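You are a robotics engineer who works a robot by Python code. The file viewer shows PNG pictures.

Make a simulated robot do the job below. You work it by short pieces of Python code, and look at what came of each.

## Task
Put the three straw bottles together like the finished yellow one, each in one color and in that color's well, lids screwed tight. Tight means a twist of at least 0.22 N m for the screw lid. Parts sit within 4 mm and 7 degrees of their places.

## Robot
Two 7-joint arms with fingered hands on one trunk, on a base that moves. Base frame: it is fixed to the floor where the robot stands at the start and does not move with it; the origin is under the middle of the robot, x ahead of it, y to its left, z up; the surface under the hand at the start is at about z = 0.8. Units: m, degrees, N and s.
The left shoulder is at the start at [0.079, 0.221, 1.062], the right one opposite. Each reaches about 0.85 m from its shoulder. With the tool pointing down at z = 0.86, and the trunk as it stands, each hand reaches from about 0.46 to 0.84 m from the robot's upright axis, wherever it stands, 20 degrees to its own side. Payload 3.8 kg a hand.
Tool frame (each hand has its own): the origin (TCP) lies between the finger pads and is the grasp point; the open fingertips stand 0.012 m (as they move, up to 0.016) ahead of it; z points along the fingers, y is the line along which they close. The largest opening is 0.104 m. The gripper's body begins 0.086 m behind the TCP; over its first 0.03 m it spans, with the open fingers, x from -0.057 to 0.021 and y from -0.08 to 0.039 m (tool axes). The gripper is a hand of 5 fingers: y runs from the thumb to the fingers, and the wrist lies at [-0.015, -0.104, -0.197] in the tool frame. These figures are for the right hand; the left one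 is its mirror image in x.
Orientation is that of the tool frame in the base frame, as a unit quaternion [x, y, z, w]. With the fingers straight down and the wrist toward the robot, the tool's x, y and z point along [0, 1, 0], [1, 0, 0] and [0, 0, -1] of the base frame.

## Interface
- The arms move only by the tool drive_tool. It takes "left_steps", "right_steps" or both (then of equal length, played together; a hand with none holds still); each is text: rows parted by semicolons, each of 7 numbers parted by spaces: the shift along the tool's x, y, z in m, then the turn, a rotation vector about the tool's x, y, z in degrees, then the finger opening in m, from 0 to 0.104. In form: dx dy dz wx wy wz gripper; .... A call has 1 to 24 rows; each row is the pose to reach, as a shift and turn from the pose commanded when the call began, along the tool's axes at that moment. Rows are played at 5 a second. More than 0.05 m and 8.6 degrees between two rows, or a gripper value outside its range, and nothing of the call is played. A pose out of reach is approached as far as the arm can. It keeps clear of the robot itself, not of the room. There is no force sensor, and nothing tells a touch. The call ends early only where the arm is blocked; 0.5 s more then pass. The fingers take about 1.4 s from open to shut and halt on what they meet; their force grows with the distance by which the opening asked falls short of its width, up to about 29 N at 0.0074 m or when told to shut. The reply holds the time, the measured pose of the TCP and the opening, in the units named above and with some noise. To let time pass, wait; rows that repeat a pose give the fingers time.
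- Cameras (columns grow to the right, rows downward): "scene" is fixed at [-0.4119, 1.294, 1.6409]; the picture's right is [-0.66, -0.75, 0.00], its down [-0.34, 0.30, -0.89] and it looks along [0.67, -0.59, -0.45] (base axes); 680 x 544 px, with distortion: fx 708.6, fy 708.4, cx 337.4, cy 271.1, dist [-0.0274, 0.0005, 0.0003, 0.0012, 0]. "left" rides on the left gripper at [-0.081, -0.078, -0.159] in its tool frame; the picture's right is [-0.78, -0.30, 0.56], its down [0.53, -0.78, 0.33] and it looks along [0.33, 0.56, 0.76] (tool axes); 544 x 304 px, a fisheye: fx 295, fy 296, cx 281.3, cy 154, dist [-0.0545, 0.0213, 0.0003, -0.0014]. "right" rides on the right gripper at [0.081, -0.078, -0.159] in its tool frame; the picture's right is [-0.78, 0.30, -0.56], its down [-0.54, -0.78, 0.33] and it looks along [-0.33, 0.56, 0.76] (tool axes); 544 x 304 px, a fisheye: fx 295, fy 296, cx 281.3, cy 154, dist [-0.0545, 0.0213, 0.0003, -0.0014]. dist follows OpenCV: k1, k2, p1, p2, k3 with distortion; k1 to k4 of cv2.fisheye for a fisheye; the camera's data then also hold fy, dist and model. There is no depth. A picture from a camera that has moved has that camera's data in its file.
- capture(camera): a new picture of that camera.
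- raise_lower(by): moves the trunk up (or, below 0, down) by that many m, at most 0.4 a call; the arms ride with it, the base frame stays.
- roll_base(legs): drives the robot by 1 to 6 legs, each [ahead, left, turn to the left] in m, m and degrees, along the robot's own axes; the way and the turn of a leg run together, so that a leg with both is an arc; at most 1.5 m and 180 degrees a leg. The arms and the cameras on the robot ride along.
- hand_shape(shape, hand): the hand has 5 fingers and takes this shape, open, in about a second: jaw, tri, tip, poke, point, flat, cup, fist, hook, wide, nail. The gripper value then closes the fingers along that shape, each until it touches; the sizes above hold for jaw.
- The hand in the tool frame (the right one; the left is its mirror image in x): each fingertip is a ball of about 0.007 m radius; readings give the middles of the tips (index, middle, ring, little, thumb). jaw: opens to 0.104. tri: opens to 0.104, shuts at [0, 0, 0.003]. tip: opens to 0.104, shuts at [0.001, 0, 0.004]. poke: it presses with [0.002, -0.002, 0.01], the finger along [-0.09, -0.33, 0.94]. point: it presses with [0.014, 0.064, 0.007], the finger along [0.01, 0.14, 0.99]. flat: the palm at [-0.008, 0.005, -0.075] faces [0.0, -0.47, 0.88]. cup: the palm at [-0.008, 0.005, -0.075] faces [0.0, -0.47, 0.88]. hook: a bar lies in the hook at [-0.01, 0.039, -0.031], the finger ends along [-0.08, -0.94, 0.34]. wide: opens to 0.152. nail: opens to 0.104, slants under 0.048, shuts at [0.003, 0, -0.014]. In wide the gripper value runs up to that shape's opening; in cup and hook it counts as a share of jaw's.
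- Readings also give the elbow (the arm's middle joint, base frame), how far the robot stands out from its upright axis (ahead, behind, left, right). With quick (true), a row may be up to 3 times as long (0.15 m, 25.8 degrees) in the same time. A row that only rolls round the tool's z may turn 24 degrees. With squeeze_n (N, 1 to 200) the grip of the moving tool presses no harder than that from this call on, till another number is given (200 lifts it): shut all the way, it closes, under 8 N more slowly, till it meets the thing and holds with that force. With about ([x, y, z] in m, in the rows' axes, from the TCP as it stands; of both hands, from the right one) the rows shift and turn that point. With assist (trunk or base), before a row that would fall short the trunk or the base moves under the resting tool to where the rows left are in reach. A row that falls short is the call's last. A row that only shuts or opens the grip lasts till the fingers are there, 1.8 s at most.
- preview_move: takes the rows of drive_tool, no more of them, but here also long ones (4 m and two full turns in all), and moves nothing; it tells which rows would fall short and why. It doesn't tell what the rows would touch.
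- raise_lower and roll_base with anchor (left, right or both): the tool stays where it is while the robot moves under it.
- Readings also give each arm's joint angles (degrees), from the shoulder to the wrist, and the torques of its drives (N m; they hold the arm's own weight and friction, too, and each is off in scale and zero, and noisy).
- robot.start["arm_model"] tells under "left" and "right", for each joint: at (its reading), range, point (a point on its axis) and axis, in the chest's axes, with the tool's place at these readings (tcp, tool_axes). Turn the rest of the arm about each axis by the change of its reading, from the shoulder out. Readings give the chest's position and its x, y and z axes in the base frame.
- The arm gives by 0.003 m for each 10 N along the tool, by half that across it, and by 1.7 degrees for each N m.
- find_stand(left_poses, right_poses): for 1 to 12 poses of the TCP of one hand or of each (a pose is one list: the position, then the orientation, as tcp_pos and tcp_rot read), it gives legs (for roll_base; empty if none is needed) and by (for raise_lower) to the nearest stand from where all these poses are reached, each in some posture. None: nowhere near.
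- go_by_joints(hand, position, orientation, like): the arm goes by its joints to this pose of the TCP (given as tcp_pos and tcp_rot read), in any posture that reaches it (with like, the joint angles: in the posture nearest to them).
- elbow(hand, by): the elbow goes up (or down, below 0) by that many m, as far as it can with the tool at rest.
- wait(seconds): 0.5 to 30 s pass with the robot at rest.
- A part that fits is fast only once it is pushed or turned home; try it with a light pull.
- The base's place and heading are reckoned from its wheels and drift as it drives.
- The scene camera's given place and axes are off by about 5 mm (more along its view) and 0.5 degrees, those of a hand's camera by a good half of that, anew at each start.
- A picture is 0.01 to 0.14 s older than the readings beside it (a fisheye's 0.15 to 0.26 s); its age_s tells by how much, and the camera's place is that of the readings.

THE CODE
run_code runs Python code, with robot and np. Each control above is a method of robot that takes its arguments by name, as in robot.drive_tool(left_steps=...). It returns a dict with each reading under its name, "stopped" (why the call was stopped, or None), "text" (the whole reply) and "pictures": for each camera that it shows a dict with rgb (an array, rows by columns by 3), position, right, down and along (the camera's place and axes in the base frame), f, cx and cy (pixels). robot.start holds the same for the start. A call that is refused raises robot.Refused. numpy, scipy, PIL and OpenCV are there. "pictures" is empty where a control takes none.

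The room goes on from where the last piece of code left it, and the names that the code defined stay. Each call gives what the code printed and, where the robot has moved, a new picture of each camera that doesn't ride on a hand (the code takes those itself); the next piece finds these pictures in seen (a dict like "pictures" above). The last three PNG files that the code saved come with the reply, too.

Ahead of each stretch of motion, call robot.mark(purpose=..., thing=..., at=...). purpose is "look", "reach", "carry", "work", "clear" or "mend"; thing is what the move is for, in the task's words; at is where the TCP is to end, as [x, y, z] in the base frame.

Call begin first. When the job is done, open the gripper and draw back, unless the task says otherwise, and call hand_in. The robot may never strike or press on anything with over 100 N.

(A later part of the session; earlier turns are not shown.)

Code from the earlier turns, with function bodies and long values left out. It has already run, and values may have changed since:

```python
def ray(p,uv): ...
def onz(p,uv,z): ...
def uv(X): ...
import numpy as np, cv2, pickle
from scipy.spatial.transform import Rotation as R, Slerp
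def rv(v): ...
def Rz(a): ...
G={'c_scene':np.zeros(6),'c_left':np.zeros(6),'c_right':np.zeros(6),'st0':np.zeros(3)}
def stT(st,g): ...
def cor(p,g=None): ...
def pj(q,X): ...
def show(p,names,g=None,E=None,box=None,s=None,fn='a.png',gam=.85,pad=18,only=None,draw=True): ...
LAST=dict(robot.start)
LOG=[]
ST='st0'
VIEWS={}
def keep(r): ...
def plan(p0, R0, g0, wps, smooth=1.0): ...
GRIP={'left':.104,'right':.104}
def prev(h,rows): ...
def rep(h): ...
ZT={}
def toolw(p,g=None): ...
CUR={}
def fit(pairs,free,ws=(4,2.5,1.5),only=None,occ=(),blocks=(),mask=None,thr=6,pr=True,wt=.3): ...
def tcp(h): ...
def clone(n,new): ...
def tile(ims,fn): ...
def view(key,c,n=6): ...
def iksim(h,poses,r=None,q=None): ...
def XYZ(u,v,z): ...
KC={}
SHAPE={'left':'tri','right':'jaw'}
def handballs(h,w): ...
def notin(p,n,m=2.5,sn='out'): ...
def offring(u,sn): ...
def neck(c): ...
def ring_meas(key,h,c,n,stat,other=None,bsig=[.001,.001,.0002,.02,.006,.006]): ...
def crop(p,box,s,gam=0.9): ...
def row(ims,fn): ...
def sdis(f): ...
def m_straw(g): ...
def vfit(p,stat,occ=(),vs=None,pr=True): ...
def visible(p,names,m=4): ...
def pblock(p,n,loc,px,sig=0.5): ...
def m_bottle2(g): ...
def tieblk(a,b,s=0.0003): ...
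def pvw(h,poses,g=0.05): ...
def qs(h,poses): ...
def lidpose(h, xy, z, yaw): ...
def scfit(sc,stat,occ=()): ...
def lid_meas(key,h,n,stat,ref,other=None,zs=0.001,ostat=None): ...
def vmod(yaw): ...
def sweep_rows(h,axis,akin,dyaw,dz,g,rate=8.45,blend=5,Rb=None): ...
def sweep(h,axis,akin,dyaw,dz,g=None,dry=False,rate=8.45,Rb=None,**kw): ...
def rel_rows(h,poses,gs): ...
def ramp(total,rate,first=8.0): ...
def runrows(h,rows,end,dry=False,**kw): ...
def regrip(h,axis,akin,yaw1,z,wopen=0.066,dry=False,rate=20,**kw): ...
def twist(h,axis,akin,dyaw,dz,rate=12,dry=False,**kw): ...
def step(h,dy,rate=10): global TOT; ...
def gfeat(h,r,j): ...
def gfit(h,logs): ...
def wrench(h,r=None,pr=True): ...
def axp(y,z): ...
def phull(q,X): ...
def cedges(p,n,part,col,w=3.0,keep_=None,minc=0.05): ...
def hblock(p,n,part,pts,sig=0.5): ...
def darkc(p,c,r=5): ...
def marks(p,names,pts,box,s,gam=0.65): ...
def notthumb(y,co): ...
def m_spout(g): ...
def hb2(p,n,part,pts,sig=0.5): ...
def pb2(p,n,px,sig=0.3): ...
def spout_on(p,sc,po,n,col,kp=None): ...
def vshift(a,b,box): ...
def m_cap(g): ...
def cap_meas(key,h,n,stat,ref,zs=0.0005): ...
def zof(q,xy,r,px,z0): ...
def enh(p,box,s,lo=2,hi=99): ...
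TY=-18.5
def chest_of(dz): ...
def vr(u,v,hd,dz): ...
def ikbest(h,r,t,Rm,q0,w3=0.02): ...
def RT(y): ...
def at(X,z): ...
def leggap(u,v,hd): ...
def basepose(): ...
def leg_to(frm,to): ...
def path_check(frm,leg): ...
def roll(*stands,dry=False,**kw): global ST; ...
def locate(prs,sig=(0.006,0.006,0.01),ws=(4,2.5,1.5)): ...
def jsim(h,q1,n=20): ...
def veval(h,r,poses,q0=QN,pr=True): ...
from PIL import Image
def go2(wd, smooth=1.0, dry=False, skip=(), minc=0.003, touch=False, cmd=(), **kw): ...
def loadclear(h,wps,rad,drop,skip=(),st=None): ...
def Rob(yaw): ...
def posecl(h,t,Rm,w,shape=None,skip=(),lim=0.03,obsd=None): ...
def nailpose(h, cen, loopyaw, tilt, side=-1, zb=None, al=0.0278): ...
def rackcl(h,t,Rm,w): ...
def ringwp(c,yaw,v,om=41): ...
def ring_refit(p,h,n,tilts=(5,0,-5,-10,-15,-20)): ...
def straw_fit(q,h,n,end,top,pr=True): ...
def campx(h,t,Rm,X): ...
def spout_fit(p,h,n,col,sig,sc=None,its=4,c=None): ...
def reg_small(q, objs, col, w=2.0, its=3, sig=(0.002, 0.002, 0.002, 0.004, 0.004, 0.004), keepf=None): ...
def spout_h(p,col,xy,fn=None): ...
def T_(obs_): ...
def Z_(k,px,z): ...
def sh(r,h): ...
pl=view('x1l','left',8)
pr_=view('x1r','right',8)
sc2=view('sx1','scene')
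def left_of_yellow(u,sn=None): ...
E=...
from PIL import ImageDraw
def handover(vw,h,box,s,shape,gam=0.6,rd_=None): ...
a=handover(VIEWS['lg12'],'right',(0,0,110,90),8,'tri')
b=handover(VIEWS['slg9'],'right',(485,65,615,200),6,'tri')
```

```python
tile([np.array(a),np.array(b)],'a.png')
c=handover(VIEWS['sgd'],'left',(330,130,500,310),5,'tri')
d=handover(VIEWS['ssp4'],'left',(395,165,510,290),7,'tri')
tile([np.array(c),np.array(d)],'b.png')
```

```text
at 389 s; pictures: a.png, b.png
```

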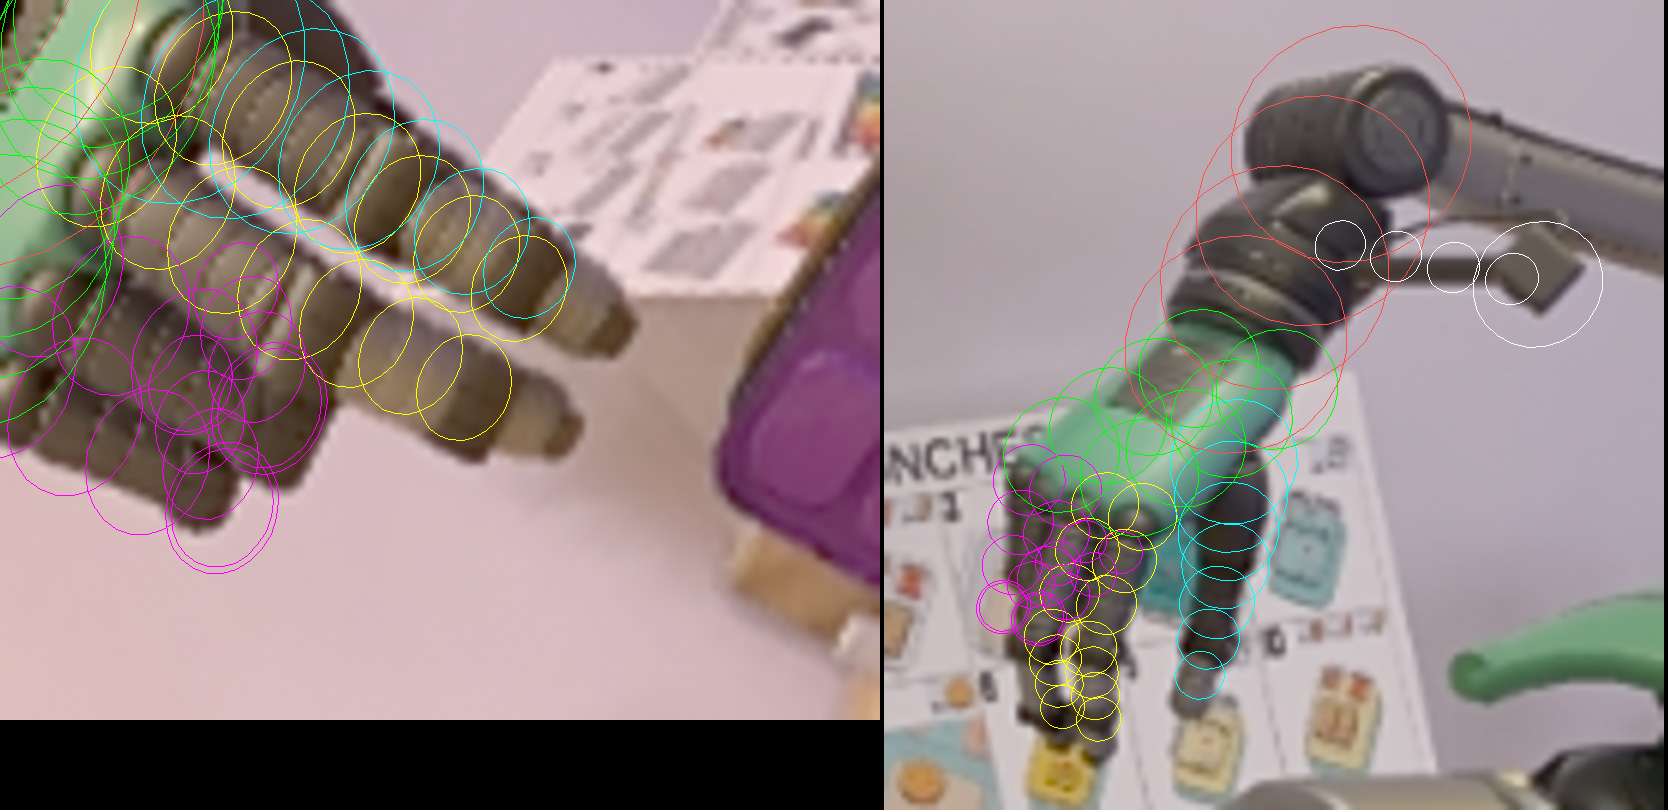

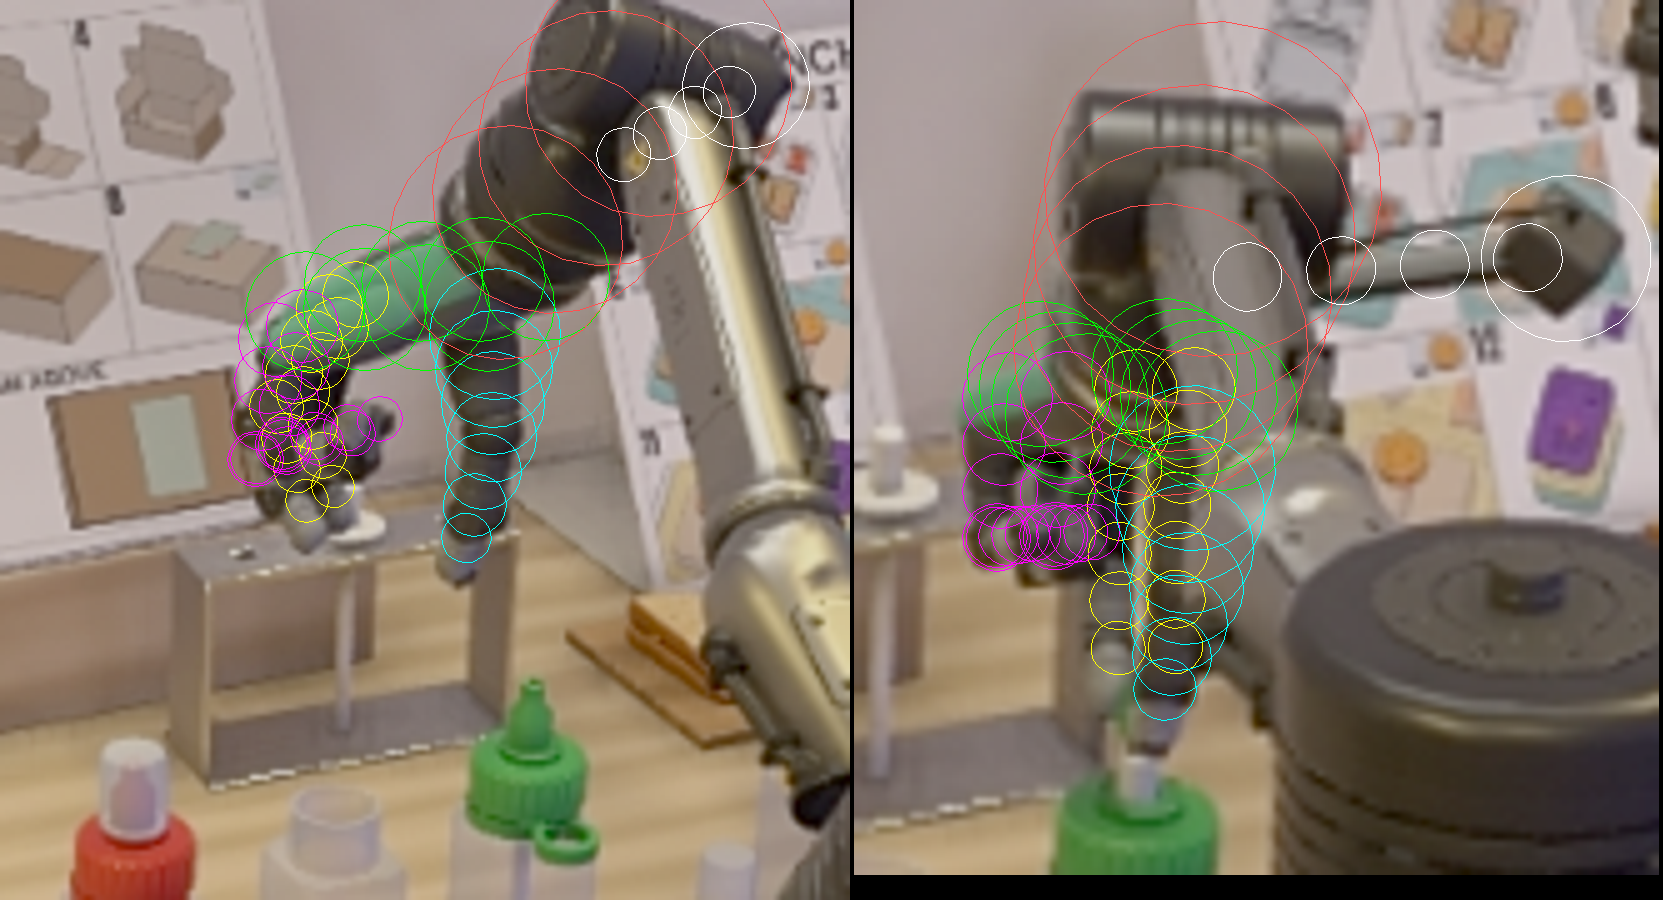

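```python
def onx(vw,px,x):
    t,Rm=toolw(vw); q=cor(vw); d=Rm.T@np.array(ray(q,np.array(px,float))).reshape(3); o=Rm.T@(q['position']-t)
    return (o+d*(x-o[0])/d[0]).round(4)
print(pl['rd']['left_fingertips'],pl['rd']['left_grip_width'])
for nm,px in [('tip',(281,167)),('DIP',(268,146)),('PIP',(245,127)),('MCP',(205,118))]:
    print(nm,[onx(pl,px,x) for x in (-0.009,-0.012)])
a=show(pl,[],box=(180,90,320,280),s=5,fn='a.png',gam=0.55)
b=show(VIEWS['rg1'],[],box=(180,90,320,300),s=4.5,fn='a.png',gam=0.55)
tile([a,b],'a.png')
# side views of a hand in the scene pictures
k='sgd'; q=cor(VIEWS[k]); 
c=show(VIEWS['sgd'],[],box=(360,120,500,260),s=6,fn='b.png',gam=0.5)
d=show(VIEWS['slg9'],[],box=(485,65,615,200),s=6,fn='b.png',gam=0.5); tile([c,d],'b.png')
```

```text
[[-0.0076, 0.0288, 0.0044], [0.0089, 0.0299, 0.005], [0.0255, -0.0072, -0.0549], [0.0359, -0.0079, -0.0615], [0.0002, -0.0305, 0.0036]] 0.0437
tip [array([-0.009 ,  0.0276,  0.0008]), array([-0.012 ,  0.0233, -0.0056])]
DIP [array([-0.009 ,  0.043 , -0.0073]), array([-0.012 ,  0.038 , -0.0135])]
PIP [array([-0.009 ,  0.0488, -0.0303]), array([-0.012 ,  0.0436, -0.0355])]
MCP [array([-0.009 ,  0.0344, -0.0694]), array([-0.012 ,  0.0298, -0.073 ])]
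at 389 s; pictures: a.png, b.png
```

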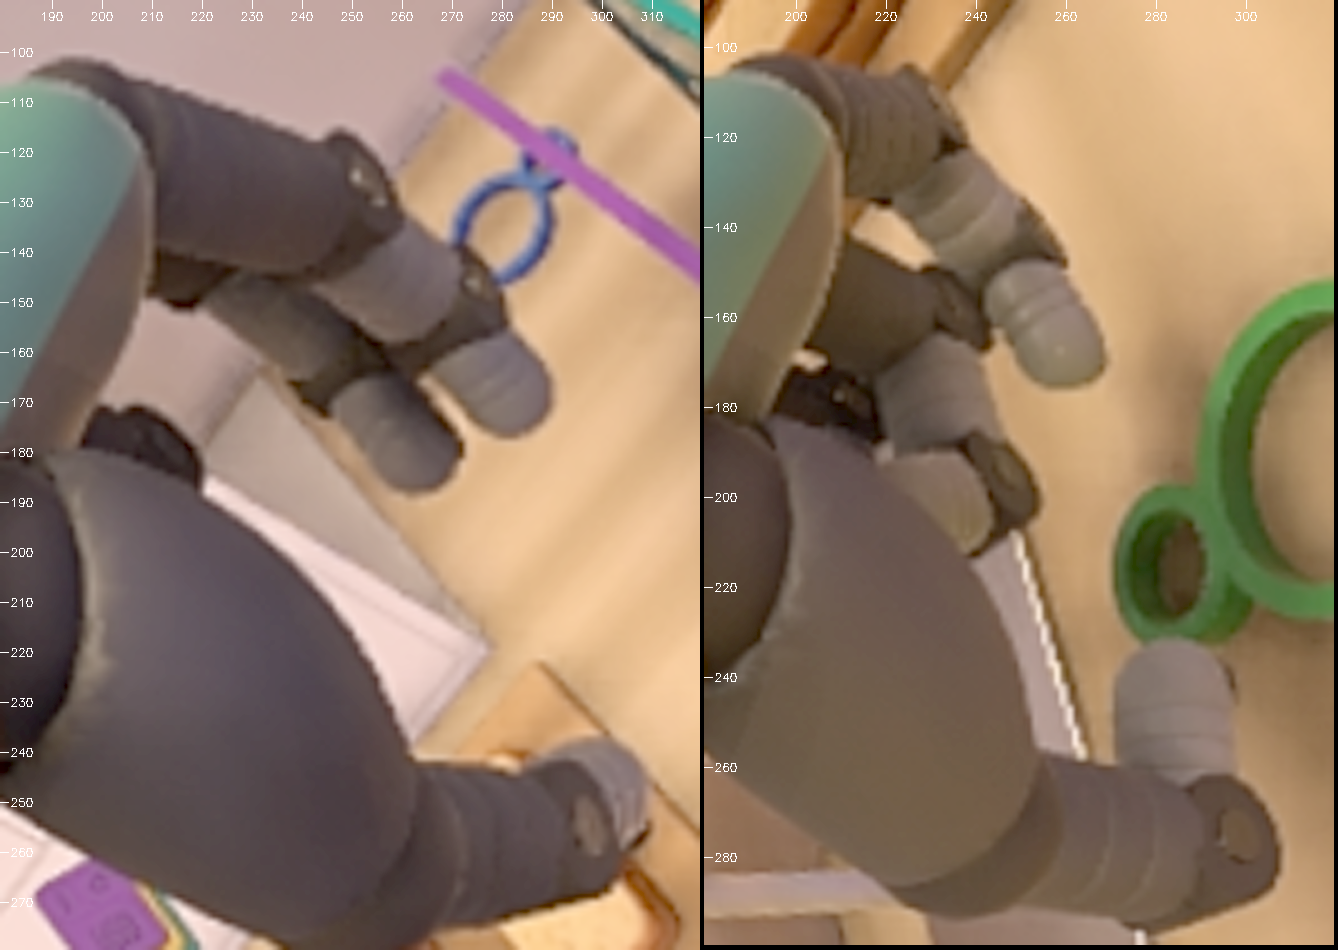

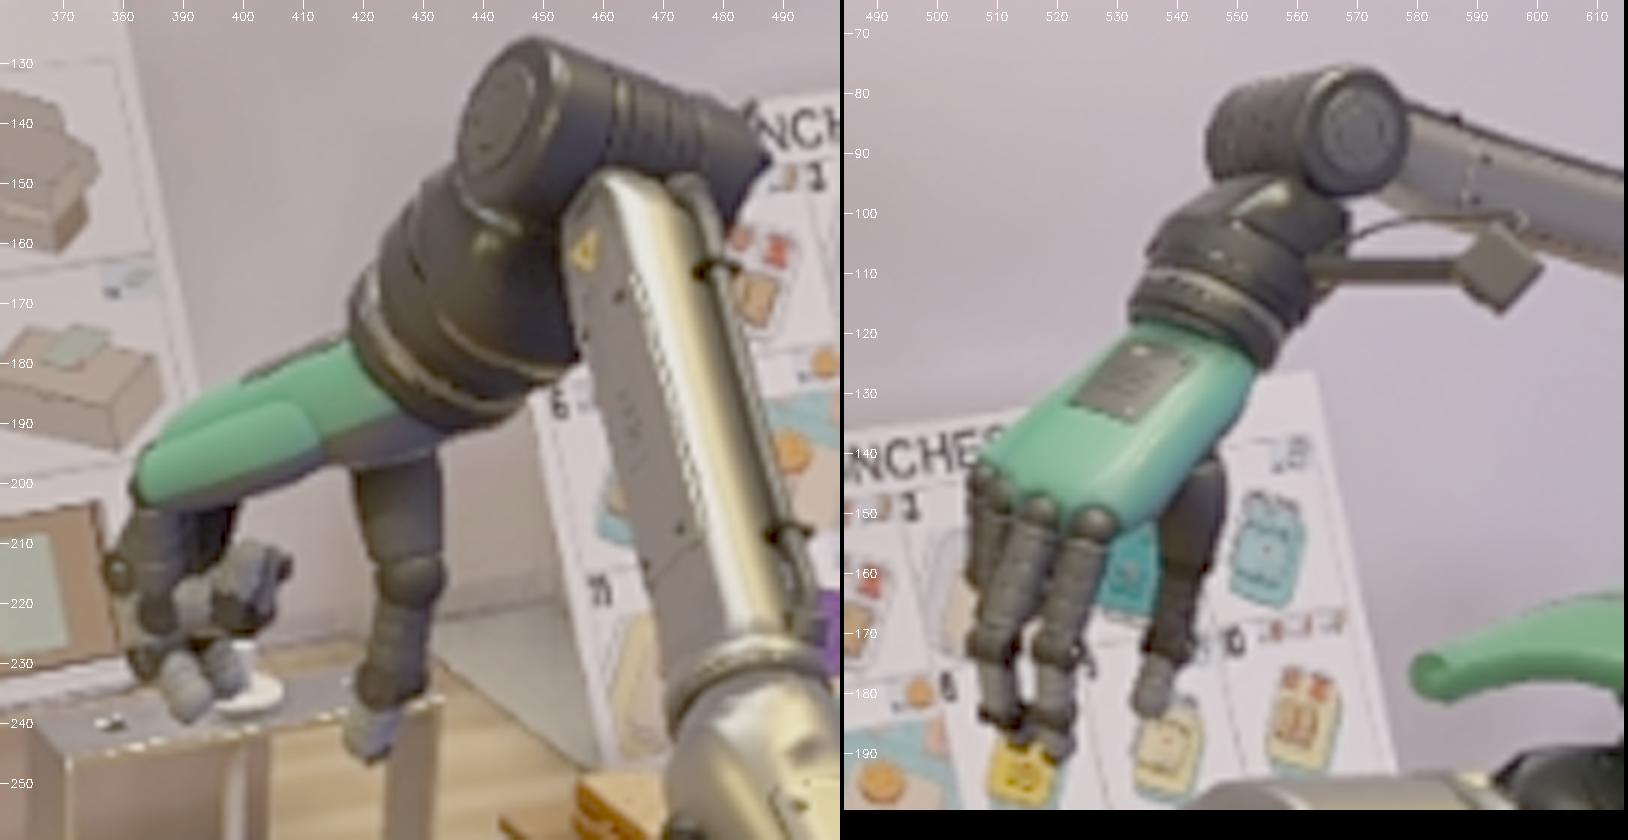

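```python
def hb3(h,w,shape='tri',j6=None):
    s=1 if h=='left' else -1; B=[]
    def seg(n,a,b,ra,rb,k=4):
        for f in np.linspace(0,1,k): B.append((n,(np.array(a)*(1-f)+np.array(b)*f)*[s,1,1],ra*(1-f)+rb*f))
    a=w/2
    def fing(x,x2,dy=0):
        if shape=='nail': P_=[(x*0.2,a+0.007,-0.014),(x*0.6,a+0.021,-0.025),(x,0.8*a+0.028,-0.047),(x2,0.028,-0.08)]
        else: P_=[(x,a+0.007,0.004),(x,a+0.019+dy,-0.010),(x,0.8*a+0.029+dy,-0.034),(x2,0.028,-0.078)]
        for (p0_,p1_),(r0,r1) in zip(zip(P_[:-1],P_[1:]),[(0.007,0.0085),(0.0085,0.0095),(0.0095,0.011)]): seg('finger',p0_,p1_,r0,r1,3)
    def curl(x,z=-0.037,y=0.032):
        seg('curl',(x,y,z),(x,0.027,-0.08),0.009,0.011); seg('curl',(x,y,z),(x-0.002,0.006,z-0.002),0.009,0.008,3); seg('curl',(x-0.002,0.006,z-0.002),(x-0.003,-0.007,z-0.019),0.008,0.007,2)
    fing(-0.009,-0.011)
    if shape=='nail': curl(0.009,-0.03)
    else: fing(0.009,0.008,0.002)
    curl(0.027,-0.034); curl(0.044,-0.043,0.029)
    if shape=='nail': seg('thumb',(0,-a-0.008,-0.014),(0,-a-0.028,-0.025),0.008,0.010,3); seg('thumb',(0,-a-0.028,-0.025),(0,-0.05,-0.06),0.010,0.014)
    else: seg('thumb',(0,-a-0.008,0.003),(0,-a-0.018,-0.016),0.008,0.010,3); seg('thumb',(0,-a-0.018,-0.016),(0,-0.045,-0.06),0.010,0.014)
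    seg('thumb',(0,-0.045,-0.06),(0.002,-0.04,-0.095),0.014,0.019,3)
    for x in (-0.006,0.018,0.041): seg('palm',(x,0.022,-0.088),(0.015+(x-0.018)*0.6,-0.045,-0.122),0.015,0.019)
    seg('neck',(0.015,-0.058,-0.133),(0.015,-0.083,-0.168),0.031,0.033,3)
    ax=np.array([1.,0,0]) if j6 is None else j6*[s,1,1]
    seg('wrist',np.array([0.015,-0.104,-0.197])-0.022*ax,np.array([0.015,-0.104,-0.197])+0.022*ax,0.027,0.027,3)
    seg('cam',(-0.01,-0.084,-0.163),(-0.075,-0.083,-0.166),0.008,0.008); B.append(('cam',np.array([-0.088*s,-0.084,-0.167]),0.019))
    return B
WALL=[0.898]
def boxd(C,lo,hi,rr=0): 
    d=np.maximum(np.maximum(np.array(lo)-C,C-np.array(hi)),0); return np.linalg.norm(d,axis=1)
def lidd(C,v0):
    d=np.maximum(np.maximum(np.array([0.505+0.025,0.835])-C[:,[0,2]],C[:,[0,2]]-np.array([0.728-0.025,0.974-0.025])),0)
    return np.hypot(np.maximum(np.linalg.norm(d,axis=1)-0.025,0),np.maximum(abs(C[:,1]-v0)-0.006,0))
def cardd(C,u0,z0,u1,z1,v0,v1):
    a=np.array([u0,z0]); e=np.array([u1-u0,z1-z0]); L=np.linalg.norm(e); e/=L; P_=C[:,[0,2]]-a
    t=np.clip(P_@e,0,L); d=np.linalg.norm(P_-t[:,None]*e,axis=1)
    return np.hypot(np.maximum(d-0.003,0),np.maximum(np.maximum(v0-C[:,1],C[:,1]-v1),0))
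ENV={'purple':lambda C:lidd(C,-0.467),'teal':lambda C:lidd(C,-0.517),'yellow':lambda C:lidd(C,-0.567),'wall':lambda C:WALL[0]-C[:,0],
     'card3':lambda C:cardd(C,0.696,0.80,0.846,1.065,-0.312,0.12),'card3foot':lambda C:boxd(C,(0.70,-0.312,0.79),(0.89,0.12,0.805)),
     'icebox':lambda C:boxd(C,(0.695,-1.1,0.79),(0.895,-0.676,0.892)),'icecard':lambda C:cardd(C,0.697,0.892,0.85,1.157,-1.1,-0.686),
     'sandw':lambda C:boxd(C,(0.52,-0.32,0.79),(0.69,0.2,0.85)),'moulds':lambda C:boxd(C,(0.52,-1.1,0.79),(0.69,-0.68,0.91))}
def envcl(B,t,Rm,env=None):
    C=np.array([uv(t+Rm@b[1]) for b in B]); rad=np.array([b[2] for b in B]); out={}
    for k,f in (env or ENV).items():
        d=f(C)-rad; j=d.argmin(); out[k]=(round(d[j]*1e3),B[j][0])
    return out
def worst(o,n=3): return sorted([(v[0],k,v[1]) for k,v in o.items()])[:n]
def leanR(yaw,back,left):   # lean the hand's top toward the robot (back) and to the left
    return rv(XYZ(-np.radians(left),-np.radians(back),0))@RT(yaw)
c3=at(G['cap_3'],0.8232)
for h in ('left','right'):
    B=hb3(h,0.036); res=[]
    for y_ in range(-70,41,10):
        for bk in (0,4,8,12):
            for lf in (-8,0,8):
                o=envcl(B,c3,leanR(y_,bk,lf)); w_=worst(o); res.append((w_[0][0],y_,bk,lf,w_))
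    res.sort(key=lambda t:-t[0]); print(h)
    for x in res[:7]: print('  ',x)
    print('   upright:',[x for x in res if x[2]==0 and x[3]==0][:2])
lyb=np.degrees(G['ring_b'][3]); B=hb3('right',0.04,'nail')
for dy in (0,-8,8):
    for tl in (10,15,20,25,30):
        t,Rm=nailpose('right',G['ring_b'][:3],lyb+dy,tl,side=1); print(dy,tl,worst(envcl(B,t,Rm),4))
```

```text
left
   (15, 40, 4, 8, [(15, 'wall', 'finger'), (21, 'yellow', 'neck'), (23, 'icecard', 'wrist')])
   (13, 40, 8, 8, [(13, 'yellow', 'neck'), (16, 'icecard', 'cam'), (17, 'wall', 'finger')])
   (12, 30, 4, 0, [(12, 'wall', 'finger'), (13, 'icecard', 'wrist'), (24, 'yellow', 'neck')])
   (12, 40, 0, 8, [(12, 'wall', 'finger'), (20, 'icecard', 'wrist'), (30, 'yellow', 'neck')])
   (9, 30, 0, 0, [(9, 'icecard', 'wrist'), (9, 'wall', 'finger'), (31, 'yellow', 'neck')])
   (9, 30, 0, 8, [(9, 'wall', 'finger'), (18, 'icecard', 'cam'), (19, 'yellow', 'neck')])
   (9, 30, 4, 8, [(9, 'icecard', 'cam'), (10, 'yellow', 'neck'), (12, 'wall', 'finger')])
   upright: [(9, 30, 0, 0, [(9, 'icecard', 'wrist'), (9, 'wall', 'finger'), (31, 'yellow', 'neck')]), (8, 20, 0, 0, [(8, 'icecard', 'cam'), (8, 'wall', 'finger'), (21, 'yellow', 'neck')])]
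right
   (20, -60, 4, 0, [(20, 'teal', 'neck'), (20, 'wall', 'cam'), (24, 'icebox', 'curl')])
   (17, -50, 0, 0, [(17, 'wall', 'finger'), (21, 'icebox', 'curl'), (25, 'yellow', 'neck')])
   (17, -50, 0, 8, [(17, 'wall', 'finger'), (19, 'teal', 'neck'), (28, 'icebox', 'curl')])
   (15, -60, 4, 8, [(15, 'teal', 'wrist'), (19, 'wall', 'cam'), (20, 'purple', 'wrist')])
   (14, -60, 4, -8, [(14, 'icebox', 'curl'), (20, 'wall', 'cam'), (23, 'yellow', 'neck')])
   (14, -50, 4, 0, [(14, 'teal', 'neck'), (14, 'yellow', 'neck'), (19, 'wall', 'finger')])
   (13, -70, 8, -8, [(13, 'wall', 'cam'), (19, 'icebox', 'curl'), (22, 'yellow', 'neck')])
   upright: [(17, -50, 0, 0, [(17, 'wall', 'finger'), (21, 'icebox', 'curl'), (25, 'yellow', 'neck')]), (12, -40, 0, 0, [(12, 'wall', 'finger'), (17, 'yellow', 'neck'), (19, 'icebox', 'curl')])]
0 10 [(-22, 'purple', 'neck'), (16, 'teal', 'wrist'), (27, 'wall', 'finger'), (40, 'card3', 'cam')]
0 15 [(-12, 'purple', 'neck'), (27, 'wall', 'finger'), (29, 'card3', 'cam'), (30, 'teal', 'wrist')]
0 20 [(0, 'purple', 'neck'), (19, 'card3', 'cam'), (27, 'wall', 'finger'), (45, 'teal', 'wrist')]
0 25 [(10, 'card3', 'cam'), (11, 'purple', 'neck'), (27, 'wall', 'finger'), (48, 'sandw', 'cam')]
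0 30 [(2, 'card3', 'cam'), (21, 'purple', 'neck'), (27, 'wall', 'finger'), (37, 'sandw', 'cam')]
-8 10 [(-14, 'purple', 'neck'), (24, 'card3', 'cam'), (28, 'wall', 'finger'), (29, 'teal', 'wrist')]
-8 15 [(-1, 'purple', 'neck'), (13, 'card3', 'cam'), (28, 'wall', 'finger'), (44, 'teal', 'wrist')]
-8 20 [(2, 'card3', 'cam'), (10, 'purple', 'neck'), (28, 'wall', 'finger'), (55, 'teal', 'neck')]
-8 25 [(-6, 'card3', 'cam'), (20, 'purple', 'neck'), (28, 'wall', 'finger'), (58, 'sandw', 'cam')]
-8 30 [(-13, 'card3', 'cam'), (28, 'wall', 'finger'), (29, 'purple', 'neck'), (49, 'sandw', 'cam')]
8 10 [(-20, 'purple', 'neck'), (7, 'teal', 'wrist'), (26, 'wall', 'finger'), (50, 'yellow', 'wrist')]
8 15 [(-20, 'purple', 'neck'), (18, 'teal', 'wrist'), (26, 'wall', 'finger'), (46, 'card3', 'cam')]
8 20 [(-11, 'purple', 'neck'), (27, 'wall', 'finger'), (32, 'teal', 'wrist'), (36, 'card3', 'cam')]
8 25 [(-1, 'purple', 'wrist'), (28, 'card3', 'cam'), (28, 'wall', 'finger'), (45, 'sandw', 'cam')]
8 30 [(10, 'purple', 'neck'), (19, 'card3', 'cam'), (28, 'wall', 'finger'), (30, 'sandw', 'cam')]
at 389 s; pictures: none, as the robot has not moved
```

```python
print([ (k,VIEWS[k]['rd']['clock'],VIEWS[k]['rd']['chest position'][2]) for k in ('0scene','s1','s5','s6','sd3','se3','sf2','sf5','sk1') if k in VIEWS])
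a=show(VIEWS['0scene'],[],box=(440,150,680,544),s=2.4,fn='a.png',gam=0.55); b=show(VIEWS['slg12'],[],box=(440,150,680,544),s=2.4,fn='a.png',gam=0.55)
tile([a,b],'a.png')
c=show(pr_,[],box=(0,0,170,290),s=3.2,fn='b.png',gam=0.6); d=show(VIEWS['lg12'],[],box=(280,0,544,200),s=3.6,fn='b.png',gam=0.6); tile([c,d],'b.png')
```

```text
[('0scene', 0.0, 1.0709), ('s1', 4.2, 1.0704), ('s5', 11.5, 1.072), ('s6', 12.8, 1.072), ('sd3', 48.1, 1.0713), ('se3', 69.3, 1.1784), ('sf2', 104.0, 1.1789), ('sf5', 108.1, 1.1789), ('sk1', 238.8, 1.1764)]
at 389 s; pictures: a.png, b.png
```

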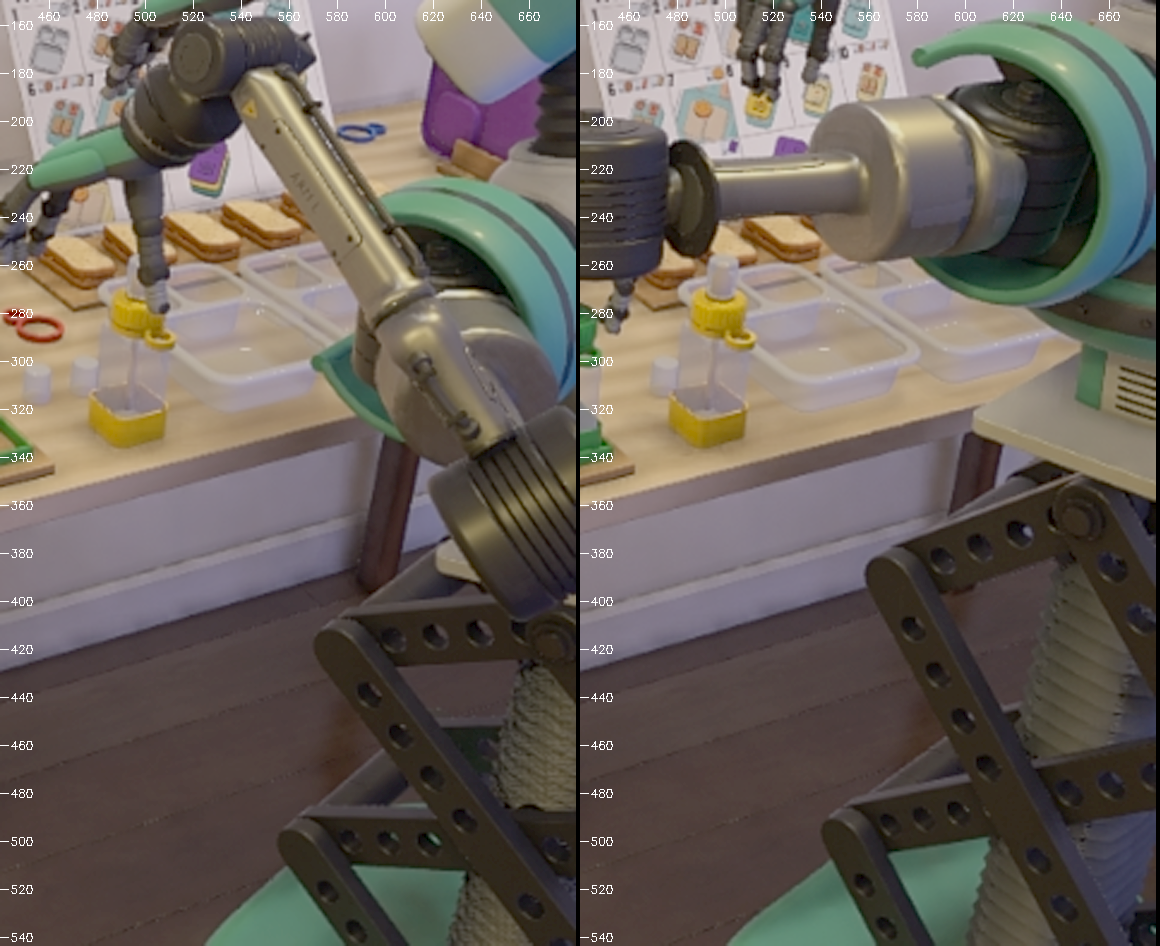

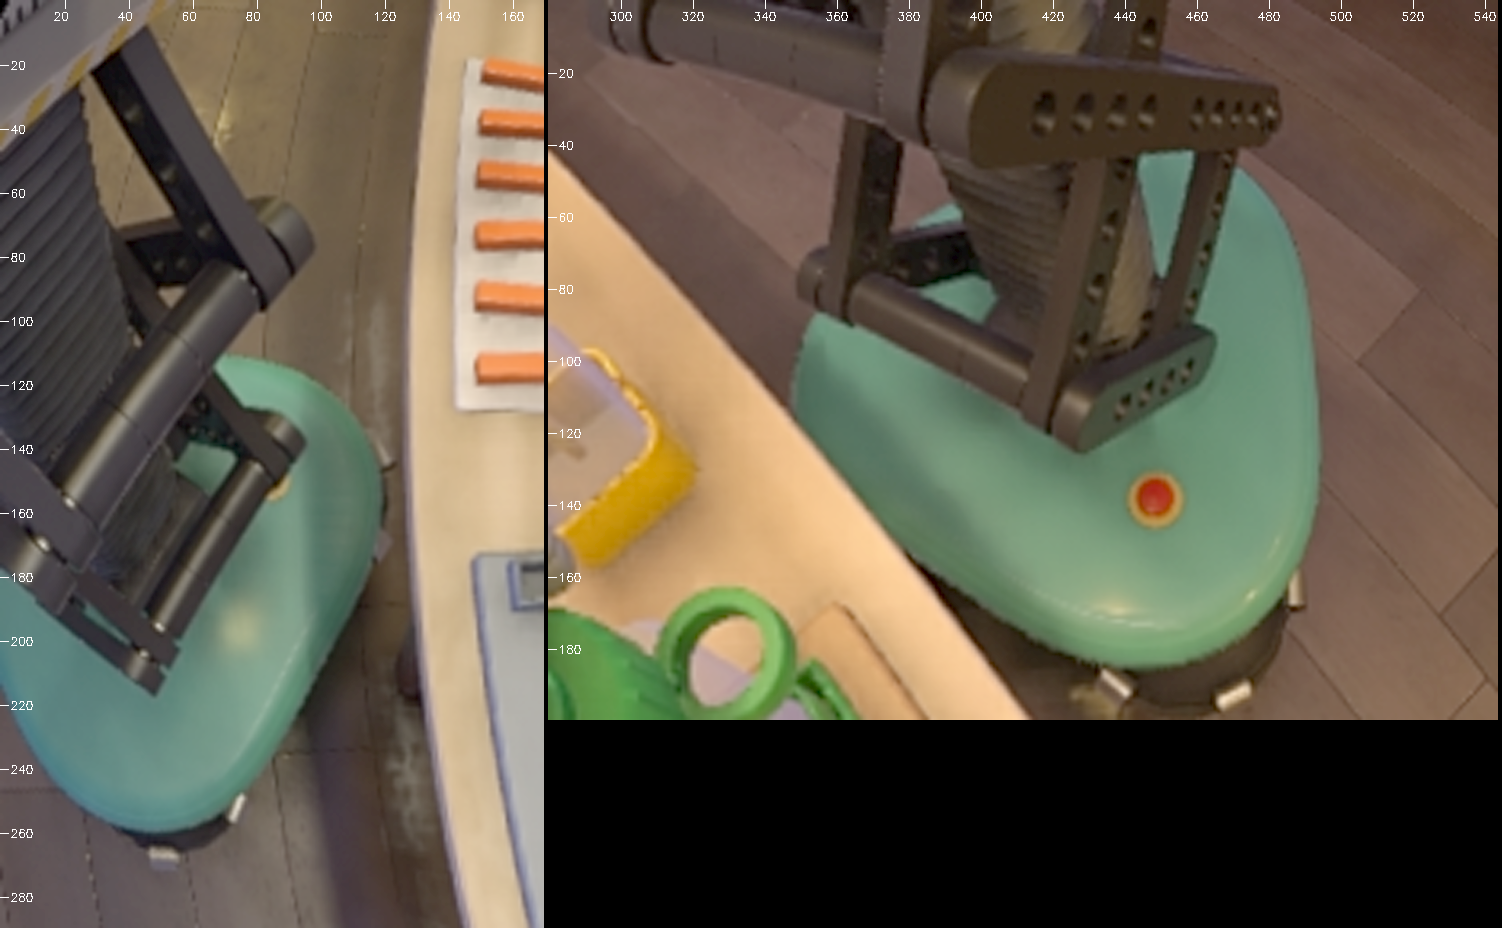

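```python
def rob(k,px,y):
    v=VIEWS[k]; q=cor(v); x_,y_,hd=v['rd']['robot x, y, heading']; A,tt=stT(v['st'],G)
    Rb=A@Rz(hd); o=A@np.array([x_,y_,0])+tt; d=Rb.T@np.array(ray(q,np.array(px,float))).reshape(3); c=Rb.T@(q['position']-o)
    return (c+d*(y-c[1])/d[1]).round(3)
for y in (0.11,0.13):
    print(y,'knee dz0',rob('0scene',(582,418),y),'edge',rob('0scene',(570,418),y),'knee dz.1',rob('slg12',(570,390),y),'edge',rob('slg12',(558.5,390),y))
for y in (0.13,0.16): print(y,'platform dz0',rob('0scene',(621,383),y),'dz.1',rob('slg12',(604,324),y))
# the same knee from the right hand camera now
q=cor(pr_); print('knee from above',[uv(onz(q,np.array((98.,75.)),z)).round(3) for z in (0.65,0.7,0.75)])
```

```text
0.11 knee dz0 [0.151 0.11  0.67 ] edge [0.178 0.11  0.654] knee dz.1 [0.127 0.11  0.757] edge [0.153 0.11  0.742]
0.13 knee dz0 [0.142 0.13  0.687] edge [0.168 0.13  0.671] knee dz.1 [0.116 0.13  0.773] edge [0.141 0.13  0.758]
0.13 platform dz0 [0.077 0.13  0.812] dz.1 [0.071 0.13  0.95 ]
0.16 platform dz0 [0.064 0.16  0.834] dz.1 [0.055 0.16  0.97 ]
knee from above [array([ 0.19 , -0.421,  0.65 ]), array([ 0.19 , -0.455,  0.7  ]), array([ 0.191, -0.489,  0.75 ])]
at 389 s; pictures: none, as the robot has not moved
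```

```python
def pathcl(h,st,wps,g0,shape='tri',r=None,q=None,env=None,pr=True,load=None,rows=None):
    rows=plan(*st,g0,wps) if rows is None else rows; rr=np.vstack([np.r_[np.zeros(6),g0],rows])
    poses=[(st[0]+st[1]@x[:3],st[1]@rv(np.radians(x[3:6]))) for x in rr]
    sim=iksim(h,poses,r,q); A,tt=stT(ST,G); res={}
    for i,((t,Rm),(qq,pt,err)) in enumerate(zip(poses,sim)):
        pt=pt@A.T+tt; f=Rm.T@(pt[5]-pt[4]); j6=np.cross(f,[0,0.62,0.78]); j6/=np.linalg.norm(j6)
        B=hb3(h,max(rr[i,6],load or 0.0),shape,j6)
        B+=[('forearm',Rm.T@(pt[5]+(pt[4]-pt[5])*f_-t),0.025 if f_<0.75 else 0.04) for f_ in np.linspace(0.05,1,10)]+[('forearm',Rm.T@((pt[4]+pt[3])/2-t),0.045),('elbow',Rm.T@(pt[3]-t),0.072)]
        for k,v in envcl(B,t,Rm,env).items():
            if k not in res or v[0]<res[k][0]: res[k]=(v[0],v[1],i)
    e=max(s[2] for s in sim)
    if pr: print('  ',len(rows),'rows',sorted([(v[0],k,v[1],v[2]) for k,v in res.items()])[:4],'q',sim[-1][0].round(0),'elbow',uv(sim[-1][1][3]@A.T+tt).round(3),'ikerr %.4f'%e)
    return min(v[0] for v in res.values()),e,sim
Rc=leanR(38,4,7)
def capway(c3,Rc):
    return [(XYZ(0.66,-0.50,1.035),leanR(10,2,3),0.038,0.2),(at(c3,1.01)+XYZ(-0.035,0.012,0),Rc,0.036,0.18),(at(c3,0.94)+XYZ(-0.004,0.008,0),Rc,0.036,0.13),(at(c3,0.868)+XYZ(-0.002,0.003,0),Rc,0.036,0.1)]
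bp=basepose()
for dz in (0.05,0.03,0.0,-0.02):
    r_=vr(*bp,dz); t0,R0_=tcp('left'); t0=t0+[0,0,0] 
    q0,e=ikbest('left',r_,t0,R0_,np.array(LAST['left_joint angles'])); 
    q1=iksim('left',[(t0,R0_)],r_,np.array(LAST['left_joint angles']))[0][0]
    print('dz',dz,q1.round(0))
    pathcl('left',(t0,R0_),capway(c3,Rc)+[(c3,Rc,0.036,0.06)],0.044,r=r_,q=q1)
```

```text
dz 0.05 [ 151.  104.  -96.  135.   87. -102.   41.]
   22 rows [(-19, 'icecard', 'cam', 15), (14, 'wall', 'finger', 21), (20, 'yellow', 'neck', 21), (44, 'teal', 'thumb', 7)] q [  95.   29. -105.   35.   65.  -66.   93.] elbow [ 0.468 -0.439  1.087] ikerr 0.0004
dz 0.03 [ 156.  101.  -95.  133.   90. -106.   41.]
   22 rows [(-19, 'icecard', 'cam', 15), (14, 'wall', 'finger', 21), (20, 'yellow', 'neck', 21), (40, 'teal', 'forearm', 22)] q [ 100.   33. -104.   43.   63.  -70.   95.] elbow [ 0.479 -0.422  1.078] ikerr 0.0004
dz 0.0 [ 162.   97.  -93.  129.   93. -110.   42.]
   22 rows [(-19, 'icecard', 'cam', 15), (14, 'wall', 'finger', 21), (20, 'yellow', 'neck', 21), (31, 'teal', 'forearm', 22)] q [ 105.   38. -102.   51.   61.  -74.   96.] elbow [ 0.49  -0.404  1.061] ikerr 0.0003
dz -0.02 [ 166.   94.  -91.  126.   95. -113.   42.]
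   22 rows [(-19, 'icecard', 'cam', 15), (14, 'wall', 'finger', 21), (20, 'yellow', 'neck', 21), (25, 'purple', 'forearm', 22)] q [ 109.   41. -101.   56.   61.  -77.   96.] elbow [ 0.496 -0.395  1.048] ikerr 0.0003
at 389 s; pictures: none, as the robot has not moved
```

```python
B=hb3('left',0.036); res=[]
for y_ in range(-45,-4,5):
    for bk in (0,2,4):
        for lf in (-6,-3,0,3,6):
            Rm=leanR(y_,bk,lf); t=at(G['cap_3'],0.8242)-Rm@np.array([0,0.002,0])
            w_=worst(envcl(B,t,Rm)); res.append((w_[0][0],y_,bk,lf,w_))
res.sort(key=lambda t:-t[0])
for x in res[:10]: print(x)
```

```text
(10, -30, 4, -6, [(10, 'wall', 'curl'), (13, 'yellow', 'neck'), (24, 'teal', 'neck')])
(10, -30, 4, -3, [(10, 'wall', 'curl'), (13, 'yellow', 'neck'), (18, 'teal', 'neck')])
(10, -30, 4, 0, [(10, 'wall', 'curl'), (13, 'teal', 'neck'), (14, 'yellow', 'cam')])
(10, -25, 2, -6, [(10, 'wall', 'finger'), (15, 'yellow', 'neck'), (20, 'icecard', 'cam')])
(10, -25, 2, -3, [(10, 'wall', 'finger'), (14, 'yellow', 'neck'), (23, 'teal', 'neck')])
(10, -25, 2, 0, [(10, 'wall', 'finger'), (15, 'yellow', 'neck'), (18, 'teal', 'neck')])
(10, -25, 2, 3, [(10, 'wall', 'finger'), (13, 'teal', 'neck'), (17, 'yellow', 'neck')])
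(10, -25, 2, 6, [(10, 'teal', 'neck'), (10, 'wall', 'finger'), (18, 'yellow', 'cam')])
(9, -30, 4, 3, [(9, 'teal', 'neck'), (10, 'wall', 'curl'), (12, 'yellow', 'cam')])
(9, -25, 4, -6, [(9, 'yellow', 'neck'), (11, 'wall', 'finger'), (22, 'icecard', 'cam')])
at 389 s; pictures: none, as the robot has not moved
```

```python
Rc=leanR(-25,2,-2); c3=at(G['cap_3'],0.8242)-Rc@np.array([0,0.002,0])
def capway(c3,Rc):
    return [(XYZ(0.70,-0.53,1.025),Rc,0.038,0.2),(at(c3,0.995)+XYZ(-0.022,0.008,0),Rc,0.036,0.17),(at(c3,0.93)+XYZ(-0.008,0.0,0),Rc,0.036,0.13),(at(c3,0.872)+XYZ(-0.005,0.0,0),Rc,0.036,0.1)]
for dz in (0.06,0.04,0.02):
    r_=vr(*bp,dz); t0,R0_=tcp('left'); t0=t0+[0,0,dz-0.1] 
    q1=iksim('left',[(t0,R0_)],r_,np.array(LAST['left_joint angles']))[0][0]
    print('dz',dz,q1.round(0))
    pathcl('left',(t0,R0_),capway(c3,Rc)+[(c3,Rc,0.036,0.06)],0.044,r=r_,q=q1)
```

```text
dz 0.06 [144. 110. -98. 140.  81. -95.  40.]
   22 rows [(10, 'wall', 'finger', 20), (14, 'yellow', 'neck', 22), (21, 'teal', 'neck', 22), (31, 'icecard', 'cam', 21)] q [  95.   42. -106.   46.   85.  -39.   21.] elbow [ 0.471 -0.372  1.103] ikerr 0.0004
dz 0.04 [146. 111. -97. 141.  82. -97.  40.]
   22 rows [(10, 'wall', 'finger', 20), (14, 'yellow', 'neck', 22), (21, 'teal', 'neck', 22), (31, 'icecard', 'cam', 21)] q [  99.   45. -105.   52.   82.  -41.   24.] elbow [ 0.477 -0.359  1.092] ikerr 0.0004
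dz 0.02 [148. 112. -97. 142.  83. -98.  40.]
   22 rows [(10, 'wall', 'finger', 20), (14, 'yellow', 'neck', 22), (21, 'teal', 'neck', 22), (31, 'icecard', 'cam', 21)] q [ 103.   48. -105.   57.   80.  -44.   26.] elbow [ 0.482 -0.348  1.08 ] ikerr 0.0004
at 389 s; pictures: none, as the robot has not moved
```

```python
wl=capway(c3,Rc)
st=tcp('left'); pathcl('left',st,wl+[(c3,Rc,0.036,0.06)],GRIP['left'])
rows=plan(*st,GRIP['left'],wl+[(c3,Rc,0.036,0.06)]); print(prev('left',rows))
print(pvw('left',[(w[0],w[1]) for w in wl]+[(c3+XYZ(0.008,0,0),Rc)],0.036))
```

```text
22 rows [(10, 'wall', 'finger', 20), (14, 'yellow', 'neck', 22), (21, 'teal', 'neck', 22), (31, 'icecard', 'cam', 21)] q [  78.   19. -106.    3.  116.  -34.  -11.] elbow [ 0.434 -0.426  1.125] ikerr 0.0133
(False, 'left hand would fall short: row 19, 20, 21, 22 (row 19: the arm is stretched; short by 0.009 m and 0.0 degrees; the last pose is in reach with the trunk moved by -0.15 m; with assist the robot looks for a place from which the rows are in reach)')
left hand would fall short: row 5 (row 5: the arm is stretched; short by 0.034 m and 0.0 degrees; the last pose is in reach with the trunk moved by -0.15 m; with assist the robot looks for a place from which the rows are in reach)
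at 389 s; pictures: scene
```

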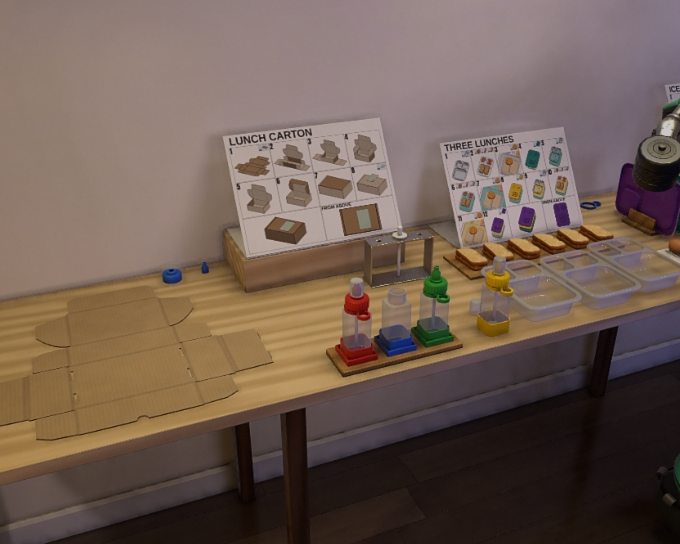

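```python
print(bp,LAST['robot x, y, heading'],LAST['chest position'],LAST['chest axes'])
print('real',sh(LAST,'left'),'virtual',sh(vr(*bp,0.1),'left'),vr(*bp,0.1)['chest position'])
print(uv(c3+Rc@np.array([0.015,-0.104,-0.197])))
for dz in (0.1,0.06,0.02,0.0,-0.02,-0.05):
    r_=vr(*bp,dz); s_=sh(r_,'left'); q,e=ikbest('left',r_,c3,Rc,np.array([95,42,-106,46,85,-39,21.])); print(dz,s_,np.linalg.norm(uv(c3+Rc@np.array([0.015,-0.104,-0.197]))-s_).round(3),q.round(0),round(e,1))
print([(r_['clock'],r_['chest position'],r_['chest axes'][0]) for r_ in LOG if isinstance(r_,dict) and 'chest position' in r_ and 40<r_['clock']<72])
```

```text
(np.float64(0.005516449421587781), np.float64(-0.5267463272772169), np.float64(-34.957825841992026)) [-0.1618, -0.5062, -53.8] [-0.169, -0.5034, 1.2026] [[0.5911, -0.8016, -0.0904], [0.8049, 0.5934, 0.0012], [0.0527, -0.0735, 0.9959]]
real [ 0.156 -0.367  1.199] virtual [ 0.167 -0.37   1.173] [-0.16   -0.5086  1.1777]
[ 0.7404 -0.5438  1.0199]
0.1 [ 0.167 -0.37   1.173] 0.618 [  85.   30. -106.   25.   98.  -35.    7.] 0.0
0.06 [ 0.179 -0.378  1.128] 0.595 [  95.   42. -106.   46.   85.  -39.   21.] 0.0
0.02 [ 0.191 -0.387  1.084] 0.575 [ 104.   48. -106.   56.   81.  -44.   26.] 0.0
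0.0 [ 0.197 -0.391  1.061] 0.566 [ 109.   51. -106.   61.   80.  -46.   27.] 0.0
-0.02 [ 0.203 -0.395  1.039] 0.558 [ 113.   53. -106.   64.   79.  -49.   27.] 0.0
-0.05 [ 0.212 -0.401  1.005] 0.548 [ 119.   55. -106.   68.   79.  -53.   28.] 0.0
[(41.9, [0.0414, 0.0003, 1.0716], [0.9696, 0.0, -0.2446]), (43.3, [0.0414, 0.0003, 1.0716], [0.9696, 0.0, -0.2446]), (45.4, [0.0414, 0.0003, 1.0716], [0.9696, 0.0, -0.2446]), (48.1, [0.0414, 0.0004, 1.0713], [0.9695, 0.0, -0.2449]), (50.7, [0.0414, 0.0002, 1.0713], [0.9696, 0.0, -0.2449]), (51.8, [0.0396, -0.0008, 1.0701], [0.9698, 0.0002, -0.2439]), (54.2, [0.0412, 0.0004, 1.0702], [0.9695, 0.0, -0.245]), (56.1, [0.0035, -0.0001, 1.1782], [0.9936, 0.0, -0.1129]), (59.5, [0.0034, -0.0002, 1.1781], [0.9936, 0.0, -0.1128]), (60.8, [0.0034, -0.0004, 1.1781], [0.9936, 0.0, -0.1128]), (62.3, [0.0034, -0.0004, 1.178], [0.9936, 0.0, -0.1128]), (67.6, [0.0017, 0.0, 1.1784], [0.9935, 0.0, -0.1135]), (69.3, [0.0017, -0.0001, 1.1784], [0.9935, 0.0, -0.1134])]
at 389 s; pictures: none, as the robot has not moved
```

```python
r=keep(robot.raise_lower(by=-0.08)); KC.clear(); CUR.clear(); rep('left'); rep('right'); print(r.get('stopped'),LAST['chest position'],sh(LAST,'left'))
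wl=capway(c3,Rc)
st=tcp('left'); pathcl('left',st,wl+[(c3,Rc,0.036,0.06)],GRIP['left'])
rows=plan(*st,GRIP['left'],wl+[(c3,Rc,0.036,0.06)]); print(prev('left',rows))
pl2=view('x2l','left',8); pl2.pop('hm',None); pr2=view('x2r','right',8)
def drawenv(vw,box,s,fn='a.png',extra=()):
    im=Image.fromarray(show(vw,list(extra),box=box,s=s,fn=fn)); d=ImageDraw.Draw(im); q=cor(vw)
    def pl_(P_,col):
        P_=np.array(P_,float); P_=np.vstack([a+(b-a)*np.linspace(0,1,8)[:,None] for a,b in zip(P_[:-1],P_[1:])])
        X=np.array([XYZ(*x) for x in P_]); ok=((X-q['position'])@q['along'])>0.02; U=pj(q,X[ok])
        for x,y in U: d.ellipse([((x+0.5-box[0])*s-1,(y+0.5-box[1])*s-1),((x+0.5-box[0])*s+1,(y+0.5-box[1])*s+1)],fill=col)
    for v0 in LV:
        pl_([(LU[0],v0,0.835),(LU[0],v0,0.949),(LU[0]+0.0073,v0,0.9667),(LU[0]+0.025,v0,0.974),(LU[1]-0.025,v0,0.974),(LU[1]-0.0073,v0,0.9667),(LU[1],v0,0.949),(LU[1],v0,0.835)],(0,255,255))
    pl_([(WALL[0]-0.006,v_,0.8) for v_ in np.arange(-0.68,-0.3,0.04)],(255,255,255))
    pl_([(0.696,0.0,0.8),(0.696,CV3,0.8),(0.771,CV3,0.9325),(0.846,CV3,1.065)],(255,0,0))
    pl_([(0.697,-0.9,0.892),(0.697,-0.686,0.892),(0.773,-0.686,1.024),(0.85,-0.686,1.157)],(255,0,0)); pl_([(0.695,-0.676,0.8),(0.695,-0.676,0.892),(0.895,-0.676,0.892),(0.895,-0.676,0.8),(0.695,-0.676,0.8)],(0,255,0))
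    im.save(fn)
LV=[-0.467,-0.517,-0.567]; LU=[0.505,0.728]; CV3=-0.312
drawenv(pl2,(0,0,544,304),2.6,extra=['cap_3','ring_b'])
```

```text
left t=390.7 tcp [ 0.347  -0.5565  1.0204] yaw -40.40 tilt [ 0.29 -0.31] grip 0.0437 q [83.1, 121.7, -52.3, 142.6, 89.8, -67.2, 41.6] tq [0.65, 2.05, 5.48, -2.42, -0.52, 0.69, 0.05]
right t=390.7 tcp [ 0.0427 -0.8643  1.0089] yaw 36.37 tilt [ 0.48 -0.02] grip 0.0482 q [74.4, 40.1, -43.9, 115.0, 97.0, -88.8, -20.9] tq [13.16, 0.69, 6.88, 0.3, 0.21, 0.8, -0.02]
None [-0.1521, -0.5239, 1.119] [ 0.178 -0.381  1.112]
   22 rows [(6, 'purple', 'forearm', 22), (10, 'wall', 'finger', 20), (14, 'yellow', 'neck', 22), (20, 'teal', 'forearm', 22)] q [ 75.  39. -52.  47.  51. -55.  13.] elbow [ 0.459 -0.372  1.026] ikerr 0.0004
(True, 'every row is in reach')
at 391 s; pictures: scene, a.png
```

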